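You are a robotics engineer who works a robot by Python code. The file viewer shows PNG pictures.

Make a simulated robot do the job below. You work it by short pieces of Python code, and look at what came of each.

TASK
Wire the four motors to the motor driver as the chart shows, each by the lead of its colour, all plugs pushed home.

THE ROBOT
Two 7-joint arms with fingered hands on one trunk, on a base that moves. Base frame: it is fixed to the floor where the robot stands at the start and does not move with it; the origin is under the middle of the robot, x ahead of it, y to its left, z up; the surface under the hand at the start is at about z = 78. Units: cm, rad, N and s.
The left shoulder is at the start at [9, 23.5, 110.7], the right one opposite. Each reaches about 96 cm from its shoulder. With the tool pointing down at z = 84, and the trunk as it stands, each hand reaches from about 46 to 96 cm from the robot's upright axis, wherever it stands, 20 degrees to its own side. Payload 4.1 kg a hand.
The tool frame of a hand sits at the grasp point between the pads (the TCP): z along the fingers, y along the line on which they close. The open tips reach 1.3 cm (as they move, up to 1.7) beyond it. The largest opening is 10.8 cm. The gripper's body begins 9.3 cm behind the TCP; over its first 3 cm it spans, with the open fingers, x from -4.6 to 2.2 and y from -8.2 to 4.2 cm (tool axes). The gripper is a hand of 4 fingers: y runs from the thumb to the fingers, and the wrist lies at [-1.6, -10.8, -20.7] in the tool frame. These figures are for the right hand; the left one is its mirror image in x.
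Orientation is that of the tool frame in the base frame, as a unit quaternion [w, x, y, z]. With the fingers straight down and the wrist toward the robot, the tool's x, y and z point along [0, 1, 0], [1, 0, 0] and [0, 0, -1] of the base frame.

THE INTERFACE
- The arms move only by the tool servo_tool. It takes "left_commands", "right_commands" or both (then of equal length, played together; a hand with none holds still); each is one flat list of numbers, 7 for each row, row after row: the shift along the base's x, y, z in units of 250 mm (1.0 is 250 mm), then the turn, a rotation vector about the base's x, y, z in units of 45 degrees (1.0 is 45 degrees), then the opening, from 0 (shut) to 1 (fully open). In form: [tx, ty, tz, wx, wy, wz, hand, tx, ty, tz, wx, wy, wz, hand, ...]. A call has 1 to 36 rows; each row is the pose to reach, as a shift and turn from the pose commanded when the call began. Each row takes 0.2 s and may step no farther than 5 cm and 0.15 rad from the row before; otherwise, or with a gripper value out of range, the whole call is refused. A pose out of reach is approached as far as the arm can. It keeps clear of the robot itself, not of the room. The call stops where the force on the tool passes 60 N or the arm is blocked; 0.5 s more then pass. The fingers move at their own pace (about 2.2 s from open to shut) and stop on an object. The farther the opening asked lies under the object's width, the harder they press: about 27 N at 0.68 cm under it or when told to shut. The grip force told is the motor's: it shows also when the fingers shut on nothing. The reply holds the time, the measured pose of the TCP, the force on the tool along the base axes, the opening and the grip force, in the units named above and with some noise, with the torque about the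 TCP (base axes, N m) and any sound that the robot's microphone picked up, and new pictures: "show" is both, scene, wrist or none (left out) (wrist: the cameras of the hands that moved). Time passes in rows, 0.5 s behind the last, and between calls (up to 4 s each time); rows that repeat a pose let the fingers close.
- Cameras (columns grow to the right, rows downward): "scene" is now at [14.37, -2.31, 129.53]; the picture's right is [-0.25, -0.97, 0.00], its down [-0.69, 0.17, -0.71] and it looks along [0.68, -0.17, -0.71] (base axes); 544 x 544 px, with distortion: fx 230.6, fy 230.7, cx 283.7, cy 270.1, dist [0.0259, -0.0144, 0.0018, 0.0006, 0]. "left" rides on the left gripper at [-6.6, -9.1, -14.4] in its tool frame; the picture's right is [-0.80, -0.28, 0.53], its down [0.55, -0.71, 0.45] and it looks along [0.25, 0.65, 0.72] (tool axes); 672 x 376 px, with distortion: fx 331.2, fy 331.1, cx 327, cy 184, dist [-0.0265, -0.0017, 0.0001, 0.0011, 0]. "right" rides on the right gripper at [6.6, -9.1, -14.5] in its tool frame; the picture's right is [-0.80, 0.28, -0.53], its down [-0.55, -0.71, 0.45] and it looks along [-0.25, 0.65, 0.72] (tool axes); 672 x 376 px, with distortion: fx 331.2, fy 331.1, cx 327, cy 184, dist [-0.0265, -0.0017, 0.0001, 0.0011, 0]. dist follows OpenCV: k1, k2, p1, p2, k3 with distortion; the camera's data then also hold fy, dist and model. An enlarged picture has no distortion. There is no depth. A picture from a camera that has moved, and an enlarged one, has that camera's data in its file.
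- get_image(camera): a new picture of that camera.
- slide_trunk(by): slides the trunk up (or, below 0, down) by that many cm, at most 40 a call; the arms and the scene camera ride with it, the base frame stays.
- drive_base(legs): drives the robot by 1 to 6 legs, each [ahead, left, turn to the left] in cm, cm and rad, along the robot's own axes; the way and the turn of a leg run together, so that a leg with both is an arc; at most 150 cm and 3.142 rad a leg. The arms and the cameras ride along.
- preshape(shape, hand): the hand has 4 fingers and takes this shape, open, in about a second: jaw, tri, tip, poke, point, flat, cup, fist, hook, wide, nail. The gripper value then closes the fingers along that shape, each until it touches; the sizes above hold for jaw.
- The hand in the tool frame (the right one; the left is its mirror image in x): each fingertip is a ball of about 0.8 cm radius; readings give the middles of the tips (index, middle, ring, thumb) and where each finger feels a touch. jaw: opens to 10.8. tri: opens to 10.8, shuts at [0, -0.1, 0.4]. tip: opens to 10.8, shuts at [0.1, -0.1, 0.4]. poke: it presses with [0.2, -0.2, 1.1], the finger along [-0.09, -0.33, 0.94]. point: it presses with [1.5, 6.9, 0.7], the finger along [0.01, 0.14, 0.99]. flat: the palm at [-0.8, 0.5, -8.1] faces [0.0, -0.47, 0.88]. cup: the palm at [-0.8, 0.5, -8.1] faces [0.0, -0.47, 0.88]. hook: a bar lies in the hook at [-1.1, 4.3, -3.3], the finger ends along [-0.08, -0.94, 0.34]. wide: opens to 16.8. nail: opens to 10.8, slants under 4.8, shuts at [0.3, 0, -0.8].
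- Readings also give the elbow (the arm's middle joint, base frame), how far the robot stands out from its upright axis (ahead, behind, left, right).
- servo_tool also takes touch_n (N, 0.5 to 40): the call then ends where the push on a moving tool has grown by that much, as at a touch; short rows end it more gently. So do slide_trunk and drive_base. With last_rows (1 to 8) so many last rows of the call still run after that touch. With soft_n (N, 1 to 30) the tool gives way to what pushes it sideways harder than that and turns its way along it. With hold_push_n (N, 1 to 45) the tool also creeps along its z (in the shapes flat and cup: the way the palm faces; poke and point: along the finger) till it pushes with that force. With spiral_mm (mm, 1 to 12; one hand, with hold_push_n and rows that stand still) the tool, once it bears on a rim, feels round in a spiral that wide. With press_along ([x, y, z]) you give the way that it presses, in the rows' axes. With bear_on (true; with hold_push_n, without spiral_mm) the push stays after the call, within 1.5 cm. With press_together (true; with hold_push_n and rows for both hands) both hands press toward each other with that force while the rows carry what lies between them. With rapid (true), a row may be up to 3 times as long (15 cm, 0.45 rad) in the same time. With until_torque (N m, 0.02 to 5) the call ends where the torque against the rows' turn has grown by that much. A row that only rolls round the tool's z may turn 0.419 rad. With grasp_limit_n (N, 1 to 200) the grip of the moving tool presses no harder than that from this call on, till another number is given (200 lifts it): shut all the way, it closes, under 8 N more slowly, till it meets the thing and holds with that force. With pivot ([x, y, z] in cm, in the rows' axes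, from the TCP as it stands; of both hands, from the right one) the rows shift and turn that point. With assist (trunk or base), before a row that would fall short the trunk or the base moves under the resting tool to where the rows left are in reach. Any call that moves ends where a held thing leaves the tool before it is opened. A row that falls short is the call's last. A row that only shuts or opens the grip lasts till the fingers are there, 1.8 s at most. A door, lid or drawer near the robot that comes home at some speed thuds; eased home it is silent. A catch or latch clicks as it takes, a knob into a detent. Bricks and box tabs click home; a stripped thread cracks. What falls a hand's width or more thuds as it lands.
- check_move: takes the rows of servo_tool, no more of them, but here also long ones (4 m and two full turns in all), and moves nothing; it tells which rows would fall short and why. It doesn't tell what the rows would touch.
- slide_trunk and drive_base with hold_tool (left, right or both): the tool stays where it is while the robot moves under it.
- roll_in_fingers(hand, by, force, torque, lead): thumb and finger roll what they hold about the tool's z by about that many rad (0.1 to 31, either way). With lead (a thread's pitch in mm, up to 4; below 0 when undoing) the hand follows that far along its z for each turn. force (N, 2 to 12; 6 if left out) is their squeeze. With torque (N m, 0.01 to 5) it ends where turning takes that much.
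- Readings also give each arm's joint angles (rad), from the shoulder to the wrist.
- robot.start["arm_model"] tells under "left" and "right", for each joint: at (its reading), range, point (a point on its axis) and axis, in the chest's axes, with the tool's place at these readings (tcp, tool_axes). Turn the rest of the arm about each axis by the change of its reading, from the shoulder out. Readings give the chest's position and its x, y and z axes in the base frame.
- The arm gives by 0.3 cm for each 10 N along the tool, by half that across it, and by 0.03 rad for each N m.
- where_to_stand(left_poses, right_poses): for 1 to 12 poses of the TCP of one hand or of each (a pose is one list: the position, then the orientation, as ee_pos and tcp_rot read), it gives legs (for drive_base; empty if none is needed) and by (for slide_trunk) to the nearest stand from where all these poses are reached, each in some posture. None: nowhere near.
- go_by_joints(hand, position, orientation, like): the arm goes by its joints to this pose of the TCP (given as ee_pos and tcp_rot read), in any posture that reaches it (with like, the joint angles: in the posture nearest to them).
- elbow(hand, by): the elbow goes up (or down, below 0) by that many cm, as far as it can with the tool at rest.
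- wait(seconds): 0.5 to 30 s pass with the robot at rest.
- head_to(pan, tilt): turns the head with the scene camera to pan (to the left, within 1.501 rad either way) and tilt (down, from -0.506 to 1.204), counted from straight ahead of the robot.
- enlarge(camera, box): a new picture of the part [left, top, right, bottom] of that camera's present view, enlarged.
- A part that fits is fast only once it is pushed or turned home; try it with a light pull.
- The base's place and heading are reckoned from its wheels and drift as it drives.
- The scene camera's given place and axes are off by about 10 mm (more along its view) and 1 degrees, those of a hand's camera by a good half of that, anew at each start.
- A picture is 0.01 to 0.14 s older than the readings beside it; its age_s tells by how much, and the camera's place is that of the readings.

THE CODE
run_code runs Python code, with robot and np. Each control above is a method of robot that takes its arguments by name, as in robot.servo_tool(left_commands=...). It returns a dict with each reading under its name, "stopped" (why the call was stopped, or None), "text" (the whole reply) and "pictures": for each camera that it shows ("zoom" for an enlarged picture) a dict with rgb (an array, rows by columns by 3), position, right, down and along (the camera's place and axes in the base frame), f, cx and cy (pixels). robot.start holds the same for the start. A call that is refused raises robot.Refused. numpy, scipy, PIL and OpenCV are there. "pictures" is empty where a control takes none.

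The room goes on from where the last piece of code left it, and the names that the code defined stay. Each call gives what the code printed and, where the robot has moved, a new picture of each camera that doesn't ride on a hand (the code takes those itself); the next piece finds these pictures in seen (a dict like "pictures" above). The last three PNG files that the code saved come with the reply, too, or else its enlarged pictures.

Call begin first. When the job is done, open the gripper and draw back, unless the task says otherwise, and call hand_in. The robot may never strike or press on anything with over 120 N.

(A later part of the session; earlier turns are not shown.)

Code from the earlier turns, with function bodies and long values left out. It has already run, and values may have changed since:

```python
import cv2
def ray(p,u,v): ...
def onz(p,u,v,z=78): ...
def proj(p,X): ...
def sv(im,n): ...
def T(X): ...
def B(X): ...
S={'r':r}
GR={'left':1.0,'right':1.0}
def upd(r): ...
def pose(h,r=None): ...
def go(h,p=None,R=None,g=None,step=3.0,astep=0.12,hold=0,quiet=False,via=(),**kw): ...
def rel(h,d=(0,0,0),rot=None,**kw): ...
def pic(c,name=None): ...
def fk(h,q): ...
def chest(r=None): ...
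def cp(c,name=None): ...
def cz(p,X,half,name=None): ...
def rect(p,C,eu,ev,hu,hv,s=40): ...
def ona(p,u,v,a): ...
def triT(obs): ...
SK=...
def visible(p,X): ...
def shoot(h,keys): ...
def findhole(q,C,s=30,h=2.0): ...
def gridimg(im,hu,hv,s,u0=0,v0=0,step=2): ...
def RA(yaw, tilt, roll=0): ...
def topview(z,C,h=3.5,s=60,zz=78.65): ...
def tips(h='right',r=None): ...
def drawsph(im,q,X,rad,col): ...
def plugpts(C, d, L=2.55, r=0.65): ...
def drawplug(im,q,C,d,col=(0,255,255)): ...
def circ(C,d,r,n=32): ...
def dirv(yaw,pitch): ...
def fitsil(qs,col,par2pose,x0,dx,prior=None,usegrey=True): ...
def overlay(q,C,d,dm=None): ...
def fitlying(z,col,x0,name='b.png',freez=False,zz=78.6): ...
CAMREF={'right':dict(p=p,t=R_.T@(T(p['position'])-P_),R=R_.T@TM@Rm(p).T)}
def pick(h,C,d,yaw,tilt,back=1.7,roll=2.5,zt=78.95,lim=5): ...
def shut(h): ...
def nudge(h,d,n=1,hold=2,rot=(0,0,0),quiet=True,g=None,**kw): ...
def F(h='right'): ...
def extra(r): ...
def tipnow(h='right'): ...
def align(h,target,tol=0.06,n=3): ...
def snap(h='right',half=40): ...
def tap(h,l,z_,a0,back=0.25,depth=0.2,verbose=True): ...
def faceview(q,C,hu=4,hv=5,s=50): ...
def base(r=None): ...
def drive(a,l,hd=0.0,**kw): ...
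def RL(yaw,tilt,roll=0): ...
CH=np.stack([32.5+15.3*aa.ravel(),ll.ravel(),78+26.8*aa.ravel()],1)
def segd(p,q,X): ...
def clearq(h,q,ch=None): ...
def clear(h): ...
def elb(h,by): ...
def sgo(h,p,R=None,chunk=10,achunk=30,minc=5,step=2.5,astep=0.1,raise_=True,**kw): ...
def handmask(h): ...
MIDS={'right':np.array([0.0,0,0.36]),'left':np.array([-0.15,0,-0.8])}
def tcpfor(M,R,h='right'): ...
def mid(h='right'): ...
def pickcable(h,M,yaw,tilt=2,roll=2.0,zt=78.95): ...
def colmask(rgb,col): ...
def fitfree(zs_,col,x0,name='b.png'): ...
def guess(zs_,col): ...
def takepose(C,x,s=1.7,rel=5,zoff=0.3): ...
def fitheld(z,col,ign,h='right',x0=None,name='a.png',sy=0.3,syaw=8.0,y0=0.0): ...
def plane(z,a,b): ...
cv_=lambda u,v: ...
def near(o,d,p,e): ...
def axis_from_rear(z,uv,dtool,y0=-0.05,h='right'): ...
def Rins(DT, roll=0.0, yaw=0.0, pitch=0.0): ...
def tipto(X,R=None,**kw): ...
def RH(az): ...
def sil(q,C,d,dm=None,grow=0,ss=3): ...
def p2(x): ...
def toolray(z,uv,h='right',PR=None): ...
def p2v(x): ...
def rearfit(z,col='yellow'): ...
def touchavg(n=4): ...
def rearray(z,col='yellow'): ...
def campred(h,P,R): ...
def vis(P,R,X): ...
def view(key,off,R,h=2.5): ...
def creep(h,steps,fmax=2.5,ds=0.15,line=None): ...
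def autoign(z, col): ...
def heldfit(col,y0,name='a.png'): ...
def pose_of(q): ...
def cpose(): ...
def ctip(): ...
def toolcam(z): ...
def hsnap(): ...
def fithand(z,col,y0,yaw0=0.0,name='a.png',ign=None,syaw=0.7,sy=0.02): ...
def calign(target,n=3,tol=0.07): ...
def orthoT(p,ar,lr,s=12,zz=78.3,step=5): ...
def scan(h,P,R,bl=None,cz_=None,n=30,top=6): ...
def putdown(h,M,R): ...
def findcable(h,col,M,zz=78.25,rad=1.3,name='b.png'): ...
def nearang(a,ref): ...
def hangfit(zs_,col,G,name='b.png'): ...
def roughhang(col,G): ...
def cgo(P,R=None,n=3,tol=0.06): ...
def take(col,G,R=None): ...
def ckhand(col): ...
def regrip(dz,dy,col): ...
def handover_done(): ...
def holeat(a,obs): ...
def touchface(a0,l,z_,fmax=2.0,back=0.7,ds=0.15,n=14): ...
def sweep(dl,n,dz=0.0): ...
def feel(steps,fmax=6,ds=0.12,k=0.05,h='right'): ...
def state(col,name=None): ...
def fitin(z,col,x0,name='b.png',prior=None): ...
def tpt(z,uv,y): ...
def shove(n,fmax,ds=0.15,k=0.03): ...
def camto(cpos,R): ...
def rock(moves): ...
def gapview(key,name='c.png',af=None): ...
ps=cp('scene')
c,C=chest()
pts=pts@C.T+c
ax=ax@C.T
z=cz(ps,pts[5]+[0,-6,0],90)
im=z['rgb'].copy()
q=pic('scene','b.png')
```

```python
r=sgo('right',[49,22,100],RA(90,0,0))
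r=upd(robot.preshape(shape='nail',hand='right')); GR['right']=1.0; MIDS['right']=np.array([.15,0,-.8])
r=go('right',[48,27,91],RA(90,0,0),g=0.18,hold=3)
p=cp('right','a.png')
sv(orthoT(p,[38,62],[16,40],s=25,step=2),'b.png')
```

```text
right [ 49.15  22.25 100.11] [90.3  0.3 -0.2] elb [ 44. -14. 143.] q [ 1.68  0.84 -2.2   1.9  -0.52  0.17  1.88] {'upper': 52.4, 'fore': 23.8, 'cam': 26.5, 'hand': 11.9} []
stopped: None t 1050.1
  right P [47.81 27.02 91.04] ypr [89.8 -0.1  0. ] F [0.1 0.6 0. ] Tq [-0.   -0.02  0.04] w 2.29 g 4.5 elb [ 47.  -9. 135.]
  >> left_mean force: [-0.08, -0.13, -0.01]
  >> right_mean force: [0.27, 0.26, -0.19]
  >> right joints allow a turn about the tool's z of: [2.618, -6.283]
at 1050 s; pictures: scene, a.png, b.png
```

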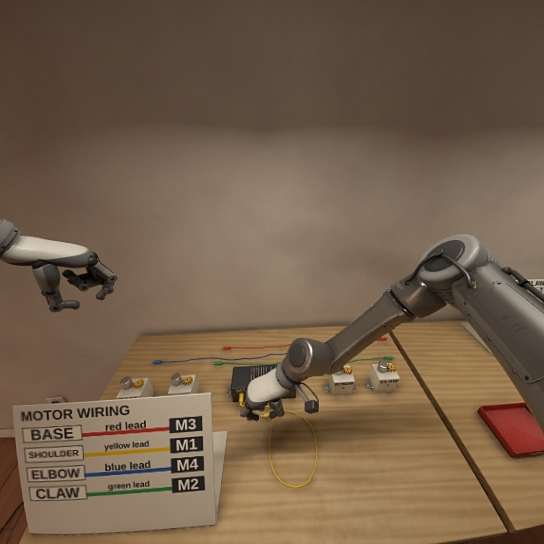

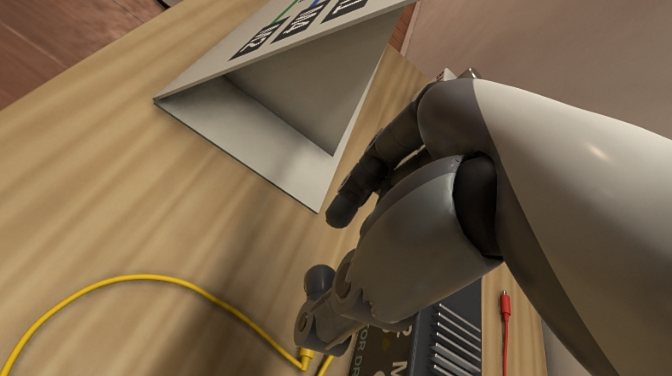

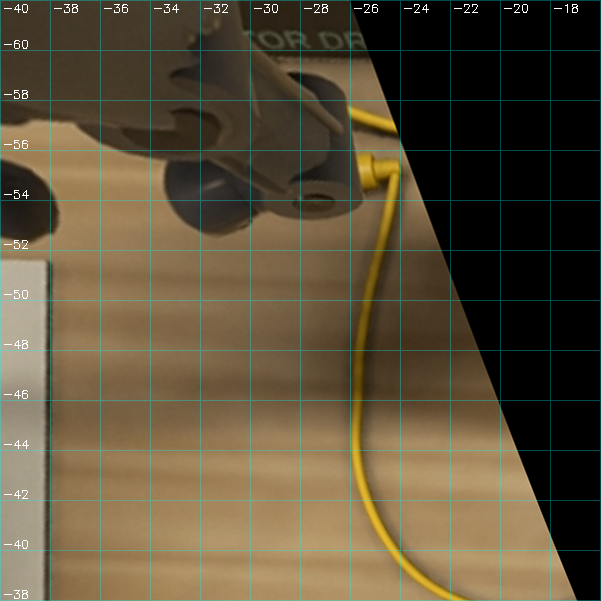

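```python
c,ang=findcable('right','yellow',[48.5,25.6])
yaw=nearang(ang+90,90); print(yaw)
pickcable('right',c,yaw)
r=nudge('right',[0,0,4],n=5,hold=2); print(r['right_gripper_width'],r['right_grip_force'],r.get('right_touch'),extra(r))
p=cp('right','a.png'); p=cp('left','c.png')
```

```text
cable at [48.486 25.554] dir 171.9 width 0.46
81.92127794529495
stopped: stopped in row 8 (right hand): the force on the tool changed by as much as was asked; the commanded pose now lies on the row's line, as far along as the tool got t 1057.8
  right P [48.73 25.45 78.1 ] ypr [81.7 -1.8 -2.2] F [ 0.3 -0.3  1.3] Tq [-0.01 -0.    0.03] w 1.92 g 0.0 elb [ 43. -10. 122.]
  >> right_touch: [-, -, -, [0.63, -1.37, 0.03]]
  >> right joints allow a turn about the tool's z of: [2.793, -5.236]
  >> stopped in row 8 (right hand): the force on the tool changed by as much as was asked; the commanded pose now lies on the row's line, as far along as the tool got
[48.545 25.452 78.893] [[48.773 27.165 78.958]
 [48.361 23.657 78.928]] {'upper': 43.5, 'fore': 16.6, 'cam': 19.4, 'hand': 12.1}
stopped: None t 1060.5
  right P [48.59 25.6  78.17] ypr [81.7 -1.8 -2.2] F [0.2 0.5 2.5] Tq [0.   0.02 0.01] w 0.0 g 4.9 elb [ 43. -10. 122.]
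  >> left_mean force: [-0.04, 0.02, 0.09]
  >> right_mean force: [0.46, 0.52, 3.68]
  >> right_touch: [[0.75, 0.51, 0.19], -, -, [0.7, -0.12, 0.14]]
  >> right joints allow a turn about the tool's z of: [2.793, -5.236]
[48.41  25.599 78.963] [[0.31, 0.74, -0.71], [-0.89, -0.28, -6.15], [-2.68, -0.61, -6.85], [0.37, -0.52, -0.79]]
0.0 5.0 None []
at 1062 s; pictures: scene, b.png, a.png, c.png
```

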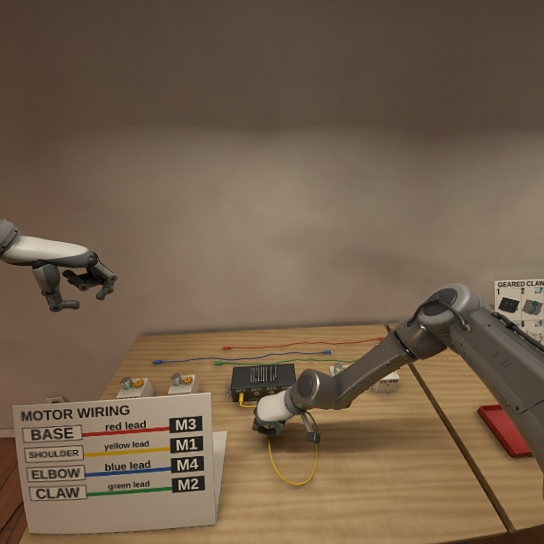

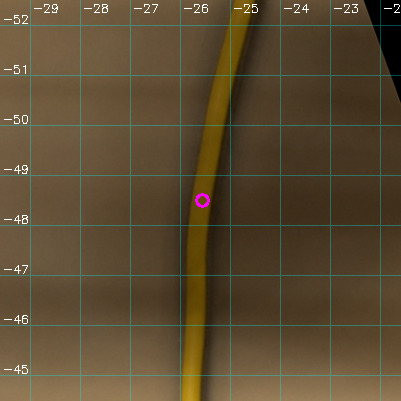

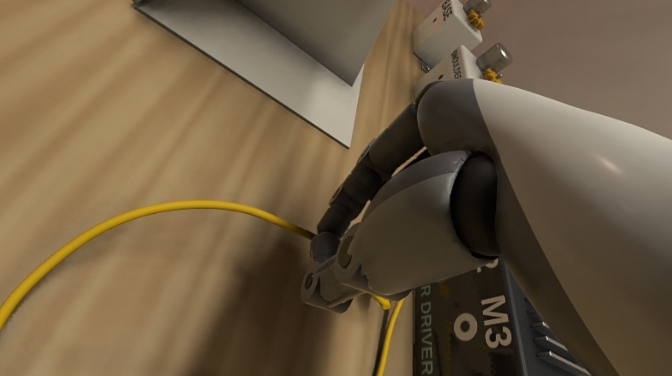

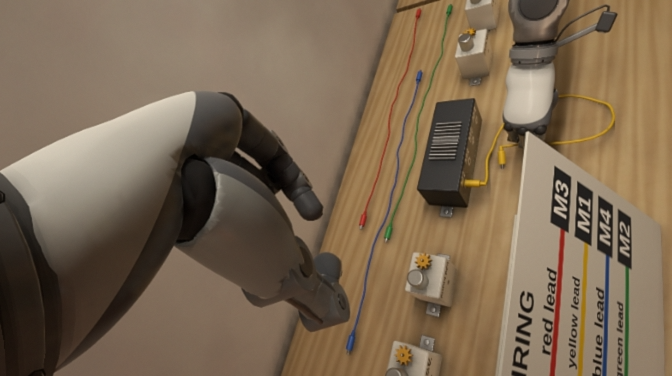

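```python
r=nudge('right',[0,0,0],hold=3,g=0.18)
r=rel('right',[-2,0,4],quiet=True,hold=1)
p=cp('right'); z=cz(p,[51,25,78.3],70,'a.png')
sv(orthoT(p,[44,58],[19,33],s=45,step=1,zz=78.2),'b.png')
print(S['r']['right_fingertips'])
```

```text
[[0.17, 1.73, -0.85], [-1.01, -0.52, -5.05], [-2.68, -0.85, -5.99], [0.11, -1.84, -0.89]]
at 1064 s; pictures: scene, a.png, b.png
```

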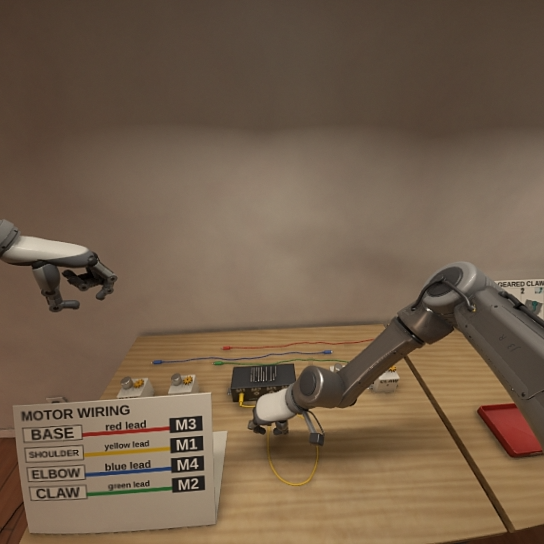

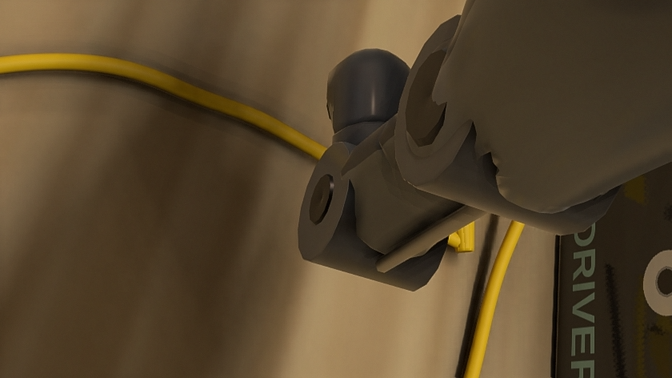

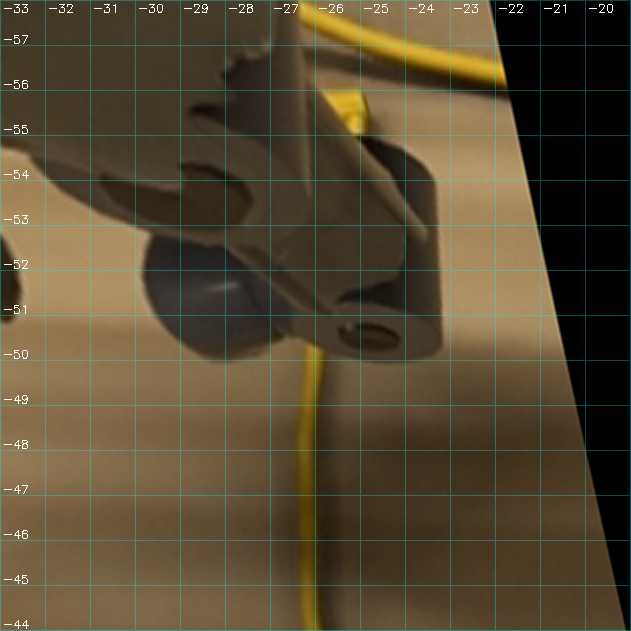

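```python
r=go('right',[49.5,24,87],RA(90,0,0),quiet=True,hold=1)
p=cp('right','a.png')
c,ang=findcable('right','yellow',[51.2,25.9],zz=78.3)
print(c,ang)
```

```text
cable at [51.204 25.869] dir 169.4 width 0.45
[51.204 25.869] 169.37402398100045
at 1065 s; pictures: scene, a.png, b.png
```

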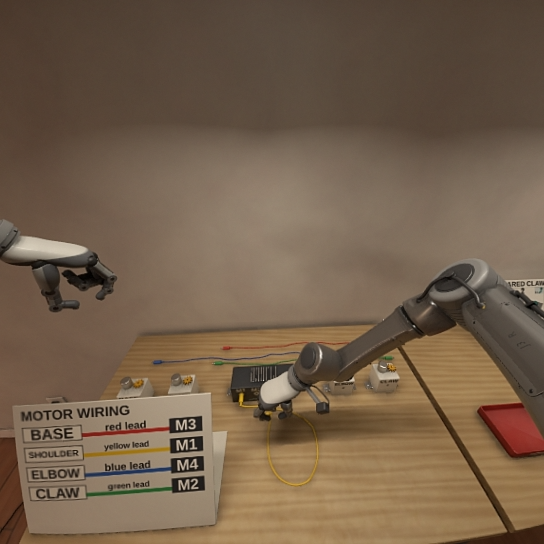

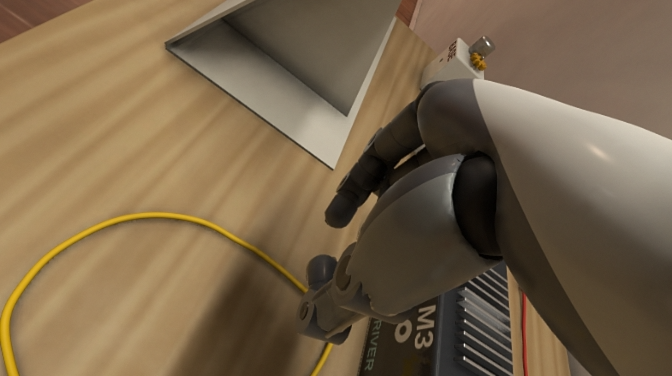

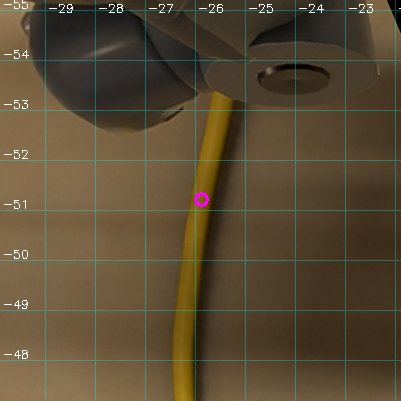

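```python
yaw=nearang(ang+90,90)
pickcable('right',c,yaw,roll=1.0)
sv(snap('right',45)['rgb'],'b.png')
for i in range(3):
    r=nudge('right',[0,0,0.6],n=2,hold=1); print(r['right_gripper_width'],r['right_grip_force'],r.get('right_touch'),r['right_fingertips'][0],r['right_fingertips'][3],extra(r))
sv(snap('right',60)['rgb'],'a.png')
```

```text
stopped: stopped in row 6 (right hand): the force on the tool changed by as much as was asked; the commanded pose now lies on the row's line, as far along as the tool got t 1071.4
  right P [51.25 25.83 78.07] ypr [79.1 -1.2 -2.1] F [-0.6  0.8  1.1] Tq [-0.04 -0.02  0.03] w 1.99 g 0.0 elb [ 44.  -9. 122.]
  >> right joints allow a turn about the tool's z of: [2.967, -5.236]
  >> stopped in row 6 (right hand): the force on the tool changed by as much as was asked; the commanded pose now lies on the row's line, as far along as the tool got
[51.073 25.844 78.864] [[51.379 27.546 78.948]
 [50.761 24.029 78.917]] {'upper': 42.9, 'fore': 16.5, 'cam': 18.6, 'hand': 13.6}
stopped: None t 1073.7
  right P [51.31 25.84 78.29] ypr [79.1 -1.3 -2.1] F [0.7 0.4 3.9] Tq [-0.01  0.03  0.02] w 0.01 g 4.0 elb [ 44. -10. 122.]
  >> left_mean force: [0.07, -0.04, 0.03]
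  >> right_mean force: [0.57, 0.81, 4.46]
  >> right_touch: [[0.69, 0.46, 0.25], -, -, [0.71, -0.13, 0.18]]
  >> right joints allow a turn about the tool's z of: [2.967, -5.236]
[51.132 25.859 79.084] [[0.24, 0.85, -0.68], [-0.99, -0.41, -5.66], [-2.73, -0.87, -6.54], [0.32, -0.54, -0.7]]
0.01 4.8 None [0.31, 0.67, -0.59] [0.32, -0.54, -0.7] []
0.01 5.1 None [0.31, 0.67, -0.59] [0.32, -0.54, -0.7] []
0.01 5.2 None [0.31, 0.67, -0.59] [0.32, -0.54, -0.7] []
at 1076 s; pictures: scene, b.png, a.png
```

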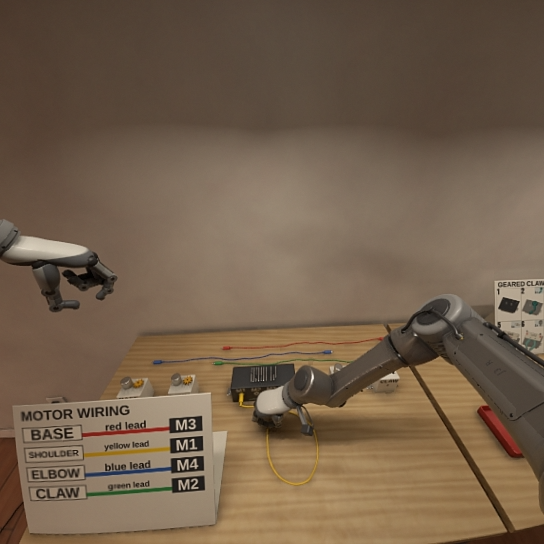

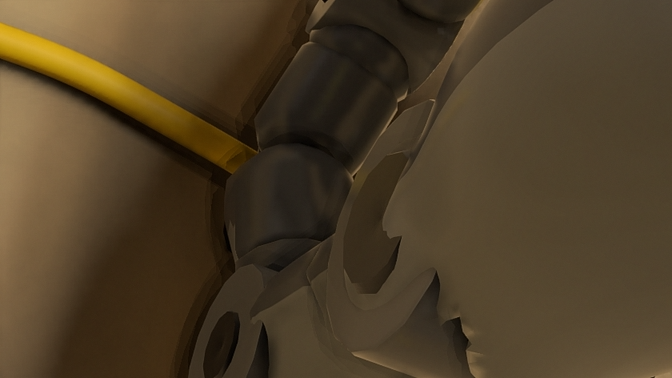

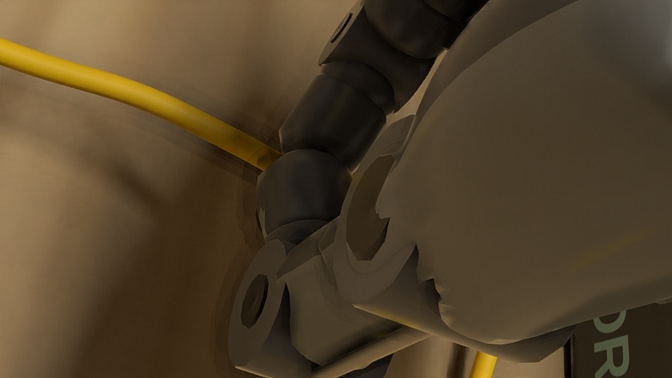

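```python
r=nudge('right',[0,0,3],n=4,hold=1); print(r['right_gripper_width'],r['right_grip_force'],r.get('right_touch'),F())
cp('right','a.png'); p=cp('left'); cz(p,[52,26,81],40,'b.png')
```

```text
0.01 4.9 None [0.733 0.559 1.   ]
at 1078 s; pictures: scene, a.png, b.png
```

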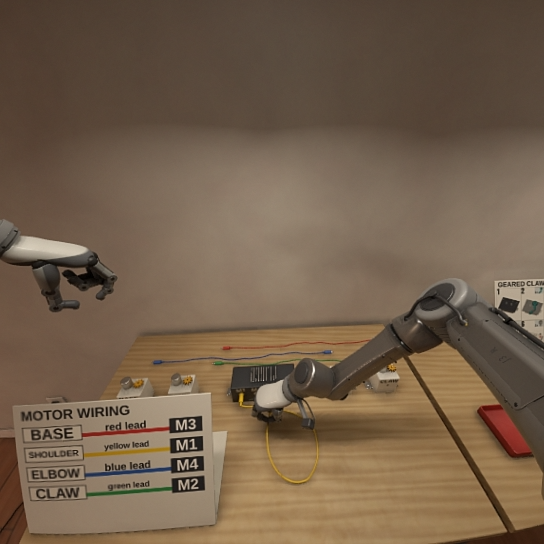

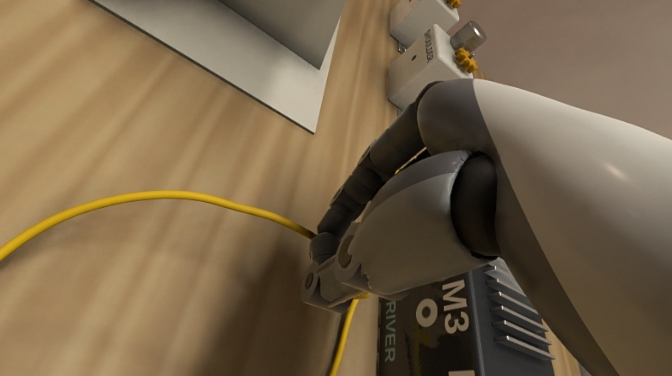

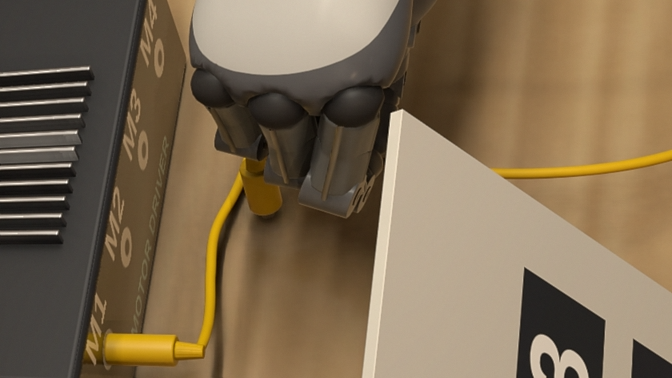

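```python
R=RA(85,2,1)
r=go('right',[49,24,89],R,step=1.5,quiet=True)
r=sgo('right',[41,12,91],R,step=1.5)
r=sgo('right',[48,1,88],R,step=1.5)
pic('scene','b.png'); cp('right','a.png')
```

```text
right [40.79 11.94 91.1 ] [85.  -1.1 -1.8] elb [ 39. -24. 135.] q [ 1.38  1.06 -2.27  2.1  -0.55 -0.11  1.55] {'upper': 54.1, 'fore': 31.1, 'cam': 36.0, 'hand': 21.9} []
right [48.1   1.04 87.83] [85.1 -1.1 -2.1] elb [ 31. -30. 131.] q [ 1.1   1.23 -1.94  1.78 -0.55  0.31  1.36] {'upper': 55.8, 'fore': 40.9, 'cam': 44.7, 'hand': 33.1} []
at 1087 s; pictures: scene, b.png, a.png
```

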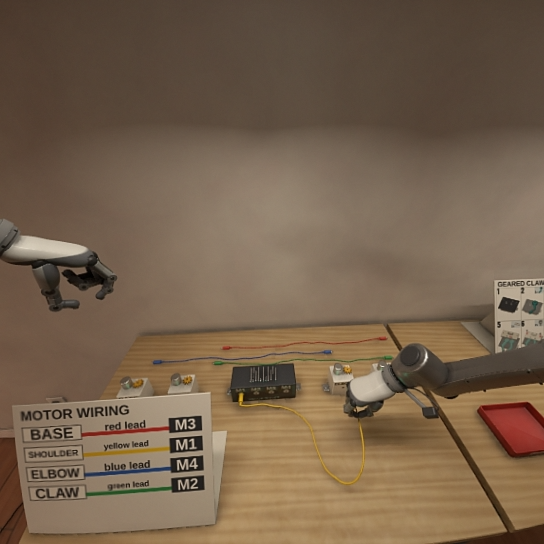

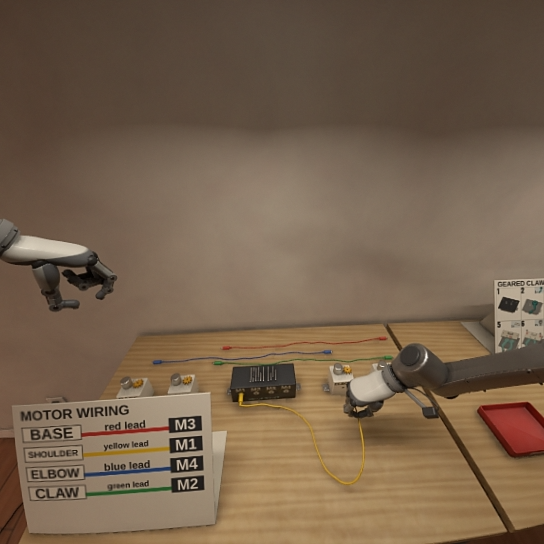

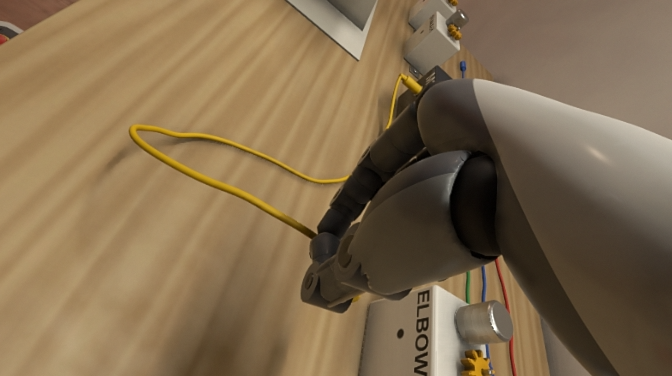

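```python
r=go('right',[47,1,83],R,step=1.5,quiet=True)
putdown('right',[45,1],R)
r=sgo('right',[54,10,112],RA(90,0,0),chunk=20)
cp('right','a.png')
r=upd(robot.preshape(shape='tri',hand='right')); GR['right']=1.0; MIDS['right']=np.array([0,0,0.3])
r=go('right',g=0.1,hold=2,quiet=True)
print(clear('left'),T(r['left_elbow']))
scan('right',np.array([57,54.7,83.]),RA(90,0,0),bl=[0,45])
scan('right',np.array([57,54.7,83.]),RA(90,0,0),bl=[0,50],top=3)
scan('right',np.array([57,54.7,83.]),RA(90,0,0),bl=[0,38],top=3)
```

```text
stopped: stopped in row 7 (right hand): the force on the tool changed by as much as was asked; the commanded pose now lies on the row's line, as far along as the tool got t 1090.8
  right P [45.27  1.02 78.18] ypr [84.7 -1.  -2. ] F [ 0.1 -0.3 -1. ] Tq [-0.01  0.03  0.02] w 0.01 g 5.0 elb [ 30. -29. 123.]
  >> right joints allow a turn about the tool's z of: [2.793, -4.538]
  >> stopped in row 7 (right hand): the force on the tool changed by as much as was asked; the commanded pose now lies on the row's line, as far along as the tool got
right [ 53.95   9.88 111.95] [90.1 -0.2 -0.2] elb [ 35. -24. 148.] q [ 1.78  1.21 -2.12  1.86 -0.5   0.6   1.77] {'upper': 56.7, 'fore': 41.1, 'cam': 42.2, 'hand': 28.3} []
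{'upper': 44.1, 'fore': 34.7, 'cam': 35.5, 'hand': 25.9} [ 18.088  82.344 150.61 ]
2.0 m 0.0 [ 1.56  0.2  -2.14  1.27  2.86 -0.21 -1.24] elb [ 47.  28. 131.] cam 2.8 hand 6.4
2.0 m 0.17 [ 1.65  0.07 -2.39  1.09 -2.6  -0.37 -1.84] elb [ 46.  33. 133.] cam 2.8 hand 6.4
1.4 m 0.39 [ 1.38  0.32 -2.17  1.21 -0.03  0.26  1.44] elb [ 46.  21. 126.] cam 2.8 hand 6.4
1.4 m 0.39 [ 1.38  0.33 -2.17  1.21 -0.04  0.26  1.45] elb [ 46.  21. 126.] cam 2.8 hand 6.4
1.0 m 0.54 [ 1.3   0.35 -2.03  1.13 -0.43  0.34  1.73] elb [ 46.  20. 123.] cam 2.8 hand 6.4
-0.5 m 0.76 [ 1.08  0.36 -1.54  1.02 -1.17  0.62  2.09] elb [ 43.  18. 117.] cam 2.8 hand 6.4
-6.9 m 0.03 [ 0.52 -0.31  0.22  1.13 -2.83  1.52  1.66] elb [ 26.  34. 102.] cam 2.8 hand 6.4
2.2 m 0.17 [ 1.62  0.2  -2.34  1.2  -2.69 -0.34 -1.88] elb [ 47.  33. 133.] cam 2.8 hand 6.4
2.1 m 0.0 [ 1.54  0.32 -2.14  1.36  2.86 -0.2  -1.32] elb [ 47.  29. 132.] cam 2.8 hand 6.4
1.4 m 0.41 [ 1.35  0.44 -2.15  1.29 -0.09  0.26  1.4 ] elb [ 46.  22. 126.] cam 2.8 hand 6.4
-7.0 m 0.34 [ 0.48 -0.07 -0.36  1.43  0.68 -1.51 -0.96] elb [ 27.  32. 100.] cam 2.8 hand 6.4
1.7 m 0.0 [ 1.57  0.04 -2.14  1.1   2.86 -0.26 -1.15] elb [ 45.  27. 130.] cam 2.8 hand 6.4
1.5 m 0.24 [ 1.49  0.12 -2.33  1.17  0.56  0.23  1.1 ] elb [ 46.  23. 127.] cam 2.8 hand 6.4
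1.3 m 0.01 [ 1.68 -0.15 -2.56  0.88 -2.4  -0.48 -1.78] elb [ 43.  33. 131.] cam 2.8 hand 6.4
-7.1 m 0.12 [ 0.6  -0.28 -0.36  1.15  0.54 -1.36 -0.94] elb [ 28.  28. 104.] cam 2.8 hand 6.4
at 1103 s; pictures: scene, a.png
```

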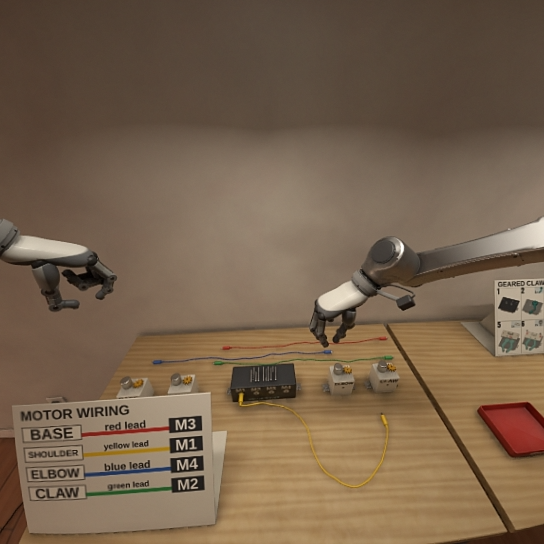

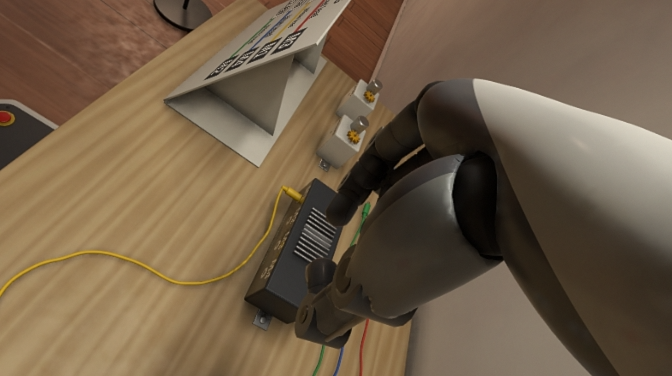

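```python
r=drive(0,45,0.015)
print(clear('left'),clear('right'))
cp('right','a.png'); cp('left','b.png')
```

```text
stopped: None t 1109.0
  left P [ 54.16  79.55 125.96] ypr [-50.6   0.2  -0.3] F [ 0.  -0.3  0.3] Tq [-0.01  0.02 -0.02] w 2.4 g 0.1 elb [ 18. 102. 150.]
  right P [ 53.61  29.9  112.03] ypr [90.1 -0.  -0.2] F [-0.2 -0.4 -0.9] Tq [-0.01  0.   -0.01] w 1.0 g 0.0 elb [ 35.  -4. 148.]
base [-0.421 44.782  0.014]
{'upper': 44.2, 'fore': 34.9, 'cam': 35.3, 'hand': 25.7} {'upper': 45.1, 'fore': 27.0, 'cam': 27.0, 'hand': 14.1}
at 1110 s; pictures: scene, a.png, b.png
```

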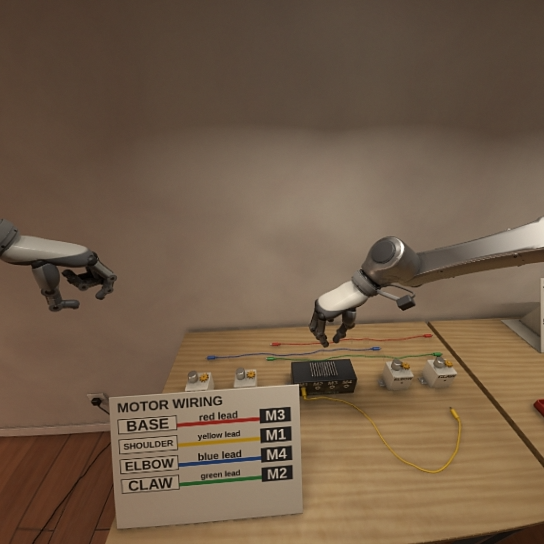

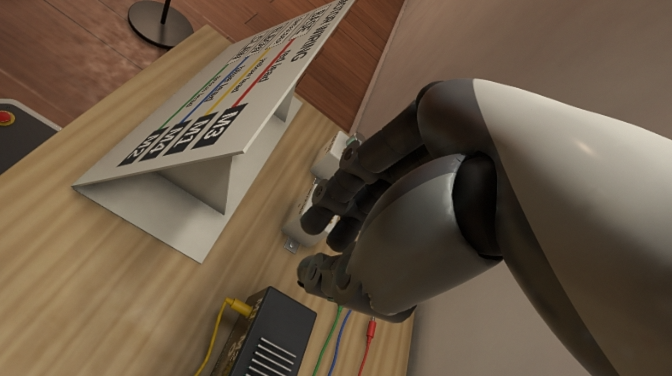

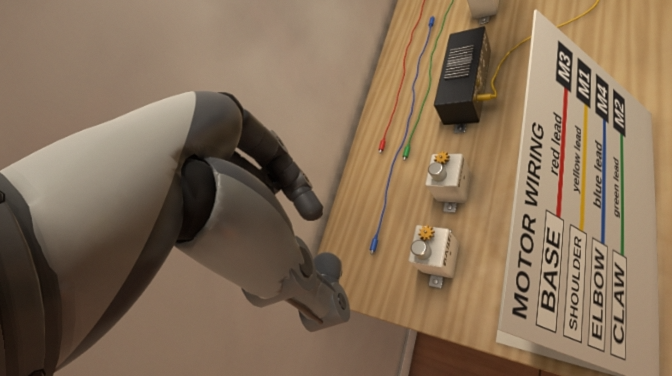

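```python
SK['SHOULDER']=np.array([59.5,54.7,82.25]); SK['BASE']=np.array([59.5,69.7,82.25])
def camclear(P,R):
    cam=P+R@np.array([7,-9.8,-15.8]); return round(segd(cam,cam+1e-3,CH)-2.2,1)
def losclear(P,R,X):
    cam=P+R@CAMREF['right']['t']; return round(segd(cam,np.array(X),CH),1)
X=SK['SHOULDER']
for yaw,tilt,roll in [(90,0,0),(75,0,0),(60,0,0),(75,-10,0),(90,-15,0),(90,0,-15),(75,0,-15)]:
    R=RA(yaw,tilt,roll)
    out=[]
    for a in (56,57,58.5,60,62):
      for dl in (-20,-15,-12,-9,-6,-3,0,3,6):
        for z in (83,86,91,95):
            if a>56.5 and z<90: continue
            P=np.array([a,X[1]+dl,z]); uv,ok=vis(P,R,X); cam=P+R@CAMREF['right']['t']
            ok2=all(vis(P,R,X+d)[1] for d in ([0,1.5,0],[0,-1.5,0],[0,0,1.2],[0,0,-1.2]))
            if ok and ok2 and camclear(P,R)>2.5:
                d=X-cam; out.append((round(d[0]/np.linalg.norm(d)/np.linalg.norm(d)*100,2),a,dl,z,uv,camclear(P,R),cam.round(0).tolist()))
    out.sort(reverse=True); print((yaw,tilt,roll),len(out))
    for o in out[:3]: print('   ',o)
```

```text
(90, 0, 0) 39
    (np.float64(1.12), 56, 0, 95, (278, 314), 3.9, [49.0, 46.0, 109.0])
    (np.float64(1.03), 60, 3, 91, (237, 321), 3.4, [53.0, 49.0, 105.0])
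    (np.float64(1.03), 57, 0, 95, (268, 308), 4.2, [50.0, 46.0, 109.0])
(75, 0, 0) 57
    (np.float64(1.44), 56, -15, 83, (370, 96), 4.1, [47.0, 33.0, 97.0])
    (np.float64(1.38), 56, 3, 95, (275, 341), 3.9, [47.0, 51.0, 109.0])
    (np.float64(1.33), 56, 0, 95, (280, 303), 3.9, [47.0, 48.0, 109.0])
(60, 0, 0) 47
    (np.float64(1.51), 56, 3, 95, (284, 329), 4.4, [46.0, 53.0, 109.0])
    (np.float64(1.48), 56, 0, 95, (281, 292), 4.4, [46.0, 50.0, 109.0])
    (np.float64(1.44), 57, 3, 95, (273, 331), 4.1, [47.0, 53.0, 109.0])
(75, -10, 0) 46
    (np.float64(1.14), 56, -15, 83, (370, 98), 5.6, [50.0, 32.0, 98.0])
    (np.float64(1.06), 56, 0, 95, (305, 313), 5.0, [50.0, 47.0, 110.0])
    (np.float64(0.97), 57, 0, 95, (294, 311), 5.3, [51.0, 47.0, 110.0])
(90, -15, 0) 16
    (np.float64(0.69), 56, 0, 95, (316, 329), 7.0, [53.0, 46.0, 110.0])
    (np.float64(0.59), 57, 0, 95, (305, 324), 7.6, [54.0, 46.0, 110.0])
    (np.float64(0.43), 58.5, 0, 95, (289, 317), 8.6, [56.0, 46.0, 110.0])
(90, 0, -15) 44
    (np.float64(1.14), 58.5, 3, 91, (267, 300), 3.3, [52.0, 53.0, 107.0])
    (np.float64(1.09), 56, 3, 95, (278, 310), 5.9, [49.0, 53.0, 111.0])
    (np.float64(1.01), 57, 6, 95, (250, 340), 6.1, [50.0, 56.0, 111.0])
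(75, 0, -15) 58
    (np.float64(1.18), 56, 3, 95, (289, 302), 5.8, [48.0, 55.0, 111.0])
    (np.float64(1.17), 56, 6, 95, (281, 339), 5.8, [48.0, 58.0, 111.0])
    (np.float64(1.1), 57, 3, 95, (279, 300), 5.9, [49.0, 55.0, 111.0])
at 1110 s; pictures: none, as the robot has not moved
```

```python
def viewat(key,P,R,h=2.5,half=30,**kw):
    r=sgo('right',P,R,step=2.5,chunk=12,hold=1,achunk=45,minc=kw.get('minc',4),touch_n=6)
    if r['stopped'] or r.get('halt'): raise RuntimeError('stopped')
    upd(robot.wait(seconds=0.5))
    p=cp('right'); z=cz(p,SK[key],half)
    uv,X=findhole(z,SK[key],h=h); im=rect(z,X,[0,-1,0],[0,0,-1],3,3,40); cv2.circle(im,(120,120),14,(0,255,255),1)
    print('  hole',X); return (z,*uv),im
X=SK['SHOULDER']
o1,i1=viewat('SHOULDER',[56,X[1]+0,99],RA(60,0,0))
sv(o1[0]['rgb'],'a.png'); sv(i1,'b.png'); cp('left','c.png')
```

```text
right [56.05 54.7  99.21] [60.2 -0.2 -0.4] elb [ 46.  23. 145.] q [ 1.87  0.43 -2.34  1.74 -0.18 -0.2   2.32] {'upper': 35.2, 'fore': 8.3, 'cam': 8.6, 'hand': 4.7} []
  hole [59.5   52.857 83.345]
at 1128 s; pictures: scene, a.png, b.png, c.png
```

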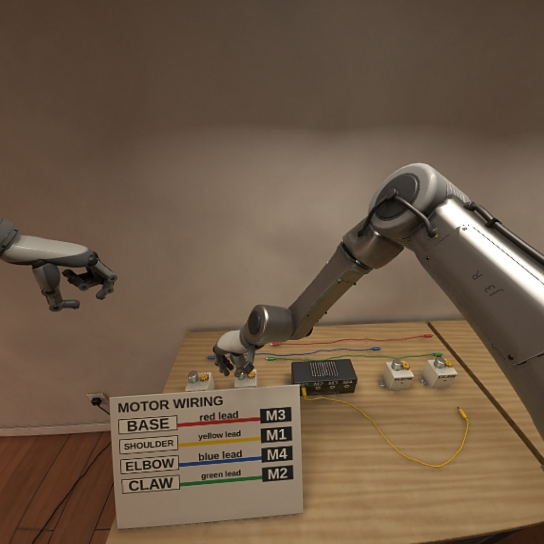

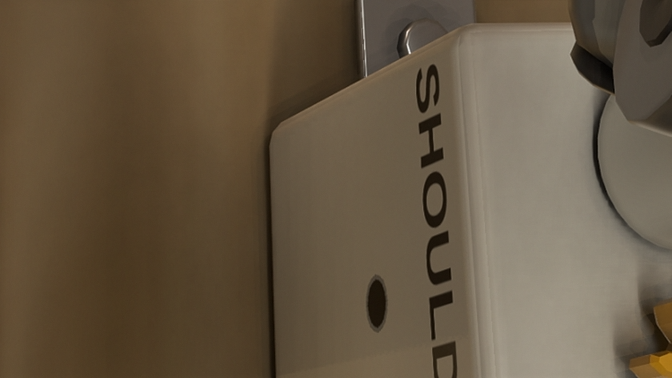

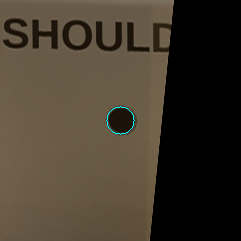

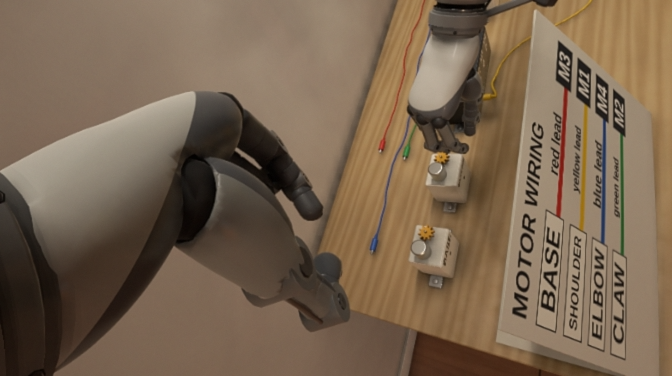

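```python
SK['SHOULDER']=onz(o1[0],o1[1],o1[2],82.25); SK['SHOULDER']=T(SK['SHOULDER']); X=SK['SHOULDER'].copy(); print(X)
o2,i2=viewat('SHOULDER',[56.5,X[1]+7,97],RA(75,0,-15))
pA=cp('right','b.png')
o3,i3=viewat('SHOULDER',[56.5,X[1]-14,97],RA(75,0,0))
pB=cp('right','c.png')
print(triT([o1,o2,o3]))
for o in (o1,o2,o3): print(T(onz(*o,82.25)),T(o[0]['position']))
sv(np.hstack([i1,i2,i3]),'a.png')
```

```text
[60.005 52.949 82.25 ]
right [56.31 59.76 96.89] [74.7 15.   0.2] elb [ 45.  33. 144.] q [ 1.92  0.15 -2.41  1.36 -0.15  0.29  2.31] {'upper': 31.6, 'fore': 9.8, 'cam': 7.9, 'hand': 5.5} []
  hole [60.005 52.795 82.233]
right [56.53 38.87 97.01] [75.1  0.2 -0.1] elb [ 43.   5. 139.] q [ 1.59  0.85 -2.19  1.74 -0.41  0.13  1.9 ] {'upper': 38.9, 'fore': 10.4, 'cam': 8.5, 'hand': 5.0} []
  hole [60.005 53.168 81.697]
(array([59.94 , 52.862, 82.216]), array([0.11, 0.09, 0.14]))
[60.005 52.949 82.25 ] [ 45.702  50.347 113.251]
[59.999 52.797 82.25 ] [ 48.795  56.775 112.908]
[59.774 52.768 82.25 ] [ 47.75   31.892 111.051]
at 1141 s; pictures: scene, b.png, c.png, a.png
```

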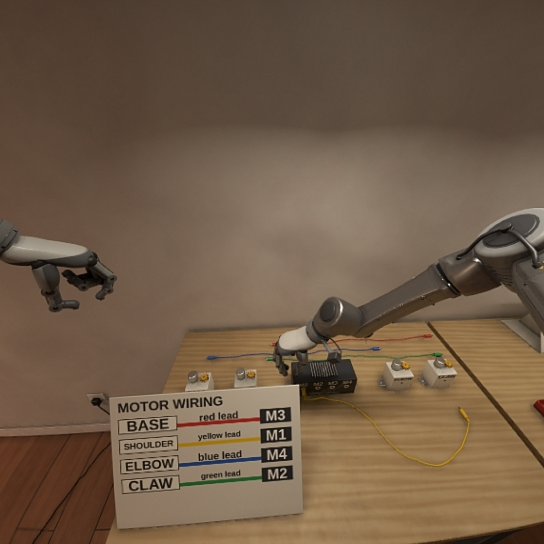

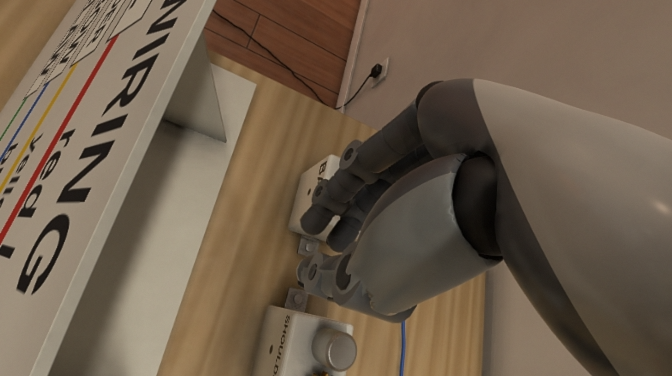

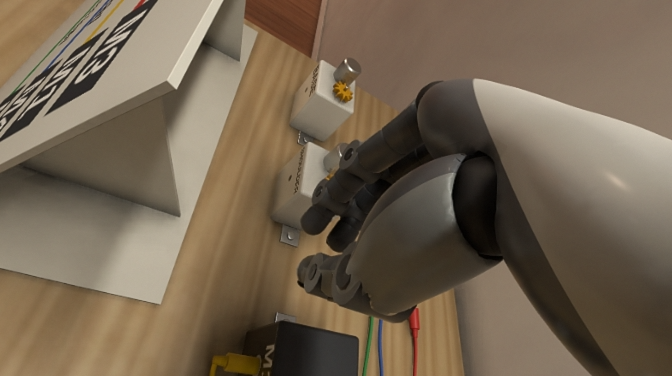

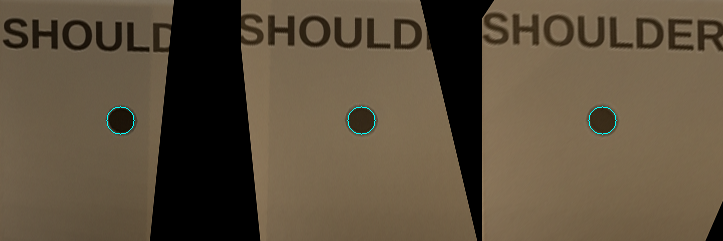

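```python
def planeline(p,u1,u2):
    o,d1=[T(v) for v in ray(p,*u1)]; _,d2=[T(v) for v in ray(p,*u2)]; n=np.cross(d1,d2); return o,n/np.linalg.norm(n)
o,n=planeline(pA,(213,0),(48,376))
for uv in [(178,89),(166,82)]:
    oo,d=[T(v) for v in ray(pB,*uv)]; print(uv,oo+d*((o-oo)@n)/(d@n))
print('plate corner',T(onz(pB,160,303,78.3)),'far',T(onz(pB,258,32,78.3)),'wedge foot',T(onz(pB,180,216,78.4)), T(onz(pB,241,62,78.4)))
print('M1 plug rear etc', T(onz(pB,212,360,82.25)),T(onz(pB,262,366,82.25)))
SK['SHOULDER']=np.array([59.94,52.86,82.25])
o4=findhole(cz(cp('right'),[60,68,82.25],25,'a.png'),[60,68,82.25],h=3); print(o4)
```

```text
(178, 89) [46.961 41.957 99.89 ]
(166, 82) [43.481 65.498 74.044]
plate corner [51.306 37.946 78.3  ] far [52.009 79.441 78.3  ] wedge foot [50.473 46.162 78.4  ] [51.113 71.018 78.4  ]
M1 plug rear etc [55.809 33.918 82.25 ] [60.007 33.984 82.25 ]
(array([333.829, 195.85 ]), array([60.   , 67.745, 82.245]))
at 1141 s; pictures: a.png
```

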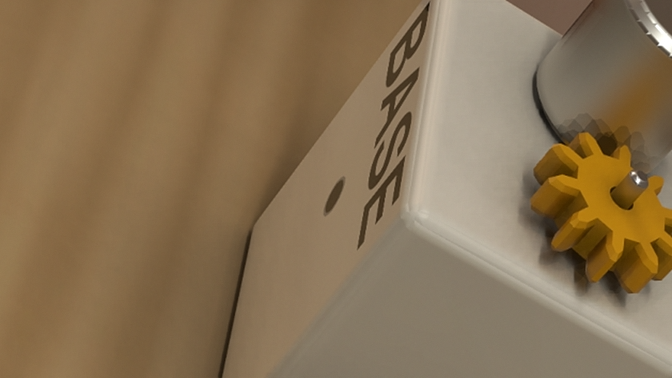

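```python
CH=np.array(CH); CH0=CH.copy()
CH=CH0+np.c_[0.017*(CH0[:,1]-38),np.zeros(len(CH0)),np.zeros(len(CH0))]
print(S['r']['right_fingertips'])
Rs=RA(89.2,2,0)
r=sgo('right',[56.7,42,95],Rs,touch_n=4,minc=3)
r=sgo('right',[56.7,42,85],Rs,touch_n=3,step=1.2,minc=1,raise_=False)
p=cp('left'); cz(p,[55,42,95],110,'a.png'); cp('right','b.png')
```

```text
[[0.99, 1.27, 0.47], [-0.87, 1.35, 0.36], [-2.7, -0.75, -6.03], [-0.02, -1.38, 0.3]]
right [56.66 41.98 94.77] [89.  -0.2 -1.7] elb [ 45.   7. 136.] q [ 1.51  0.77 -2.09  1.61 -0.45  0.29  1.72] {'upper': 35.6, 'fore': 8.4, 'cam': 6.0, 'hand': 5.0} []
right [56.71 42.01 85.06] [89.3 -0.  -2.2] elb [ 44.   8. 127.] q [ 1.3   0.66 -2.04  1.42 -0.44  0.27  1.58] {'upper': 29.8, 'fore': 4.1, 'cam': 4.2, 'hand': 5.9} []
at 1148 s; pictures: scene, a.png, b.png
```

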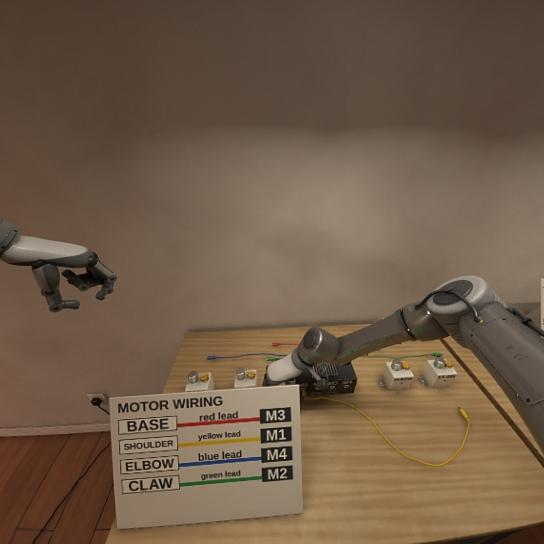

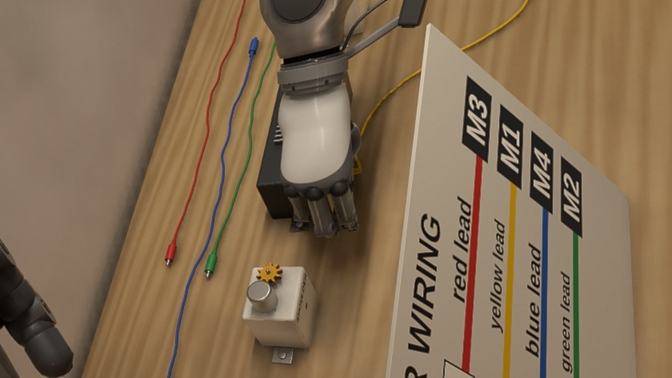

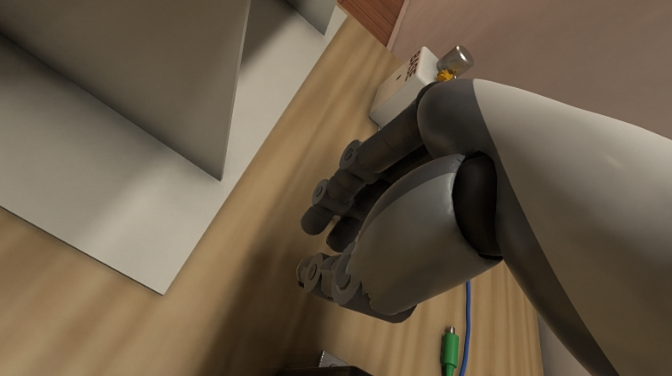

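```python
r=sgo('left',[66,82,118],RL(-60,0),chunk=20)
p=cp('left','a.png'); print(T(p['position']))
z=cz(p,[60,48,87],60,'b.png')
for zz in (87,88,89): print(zz,'can',T(onz(pA,338,349,zz)))
sv(orthoT(pA,[56,70],[46,60],s=40,zz=85,step=1),'c.png')
```

```text
left [ 65.77  81.94 117.9 ] [-59.8  -0.1   0.2] elb [ 29.  99. 146.] q [ 1.71  1.36 -2.04  1.36 -0.45  0.86  1.87] {'upper': 39.3, 'fore': 29.8, 'cam': 27.7, 'hand': 23.3} []
[ 54.536  87.614 133.306]
87 can [63.932 54.185 87.   ]
88 can [63.348 54.285 88.   ]
89 can [62.764 54.385 89.   ]
at 1149 s; pictures: scene, a.png, b.png, c.png
```

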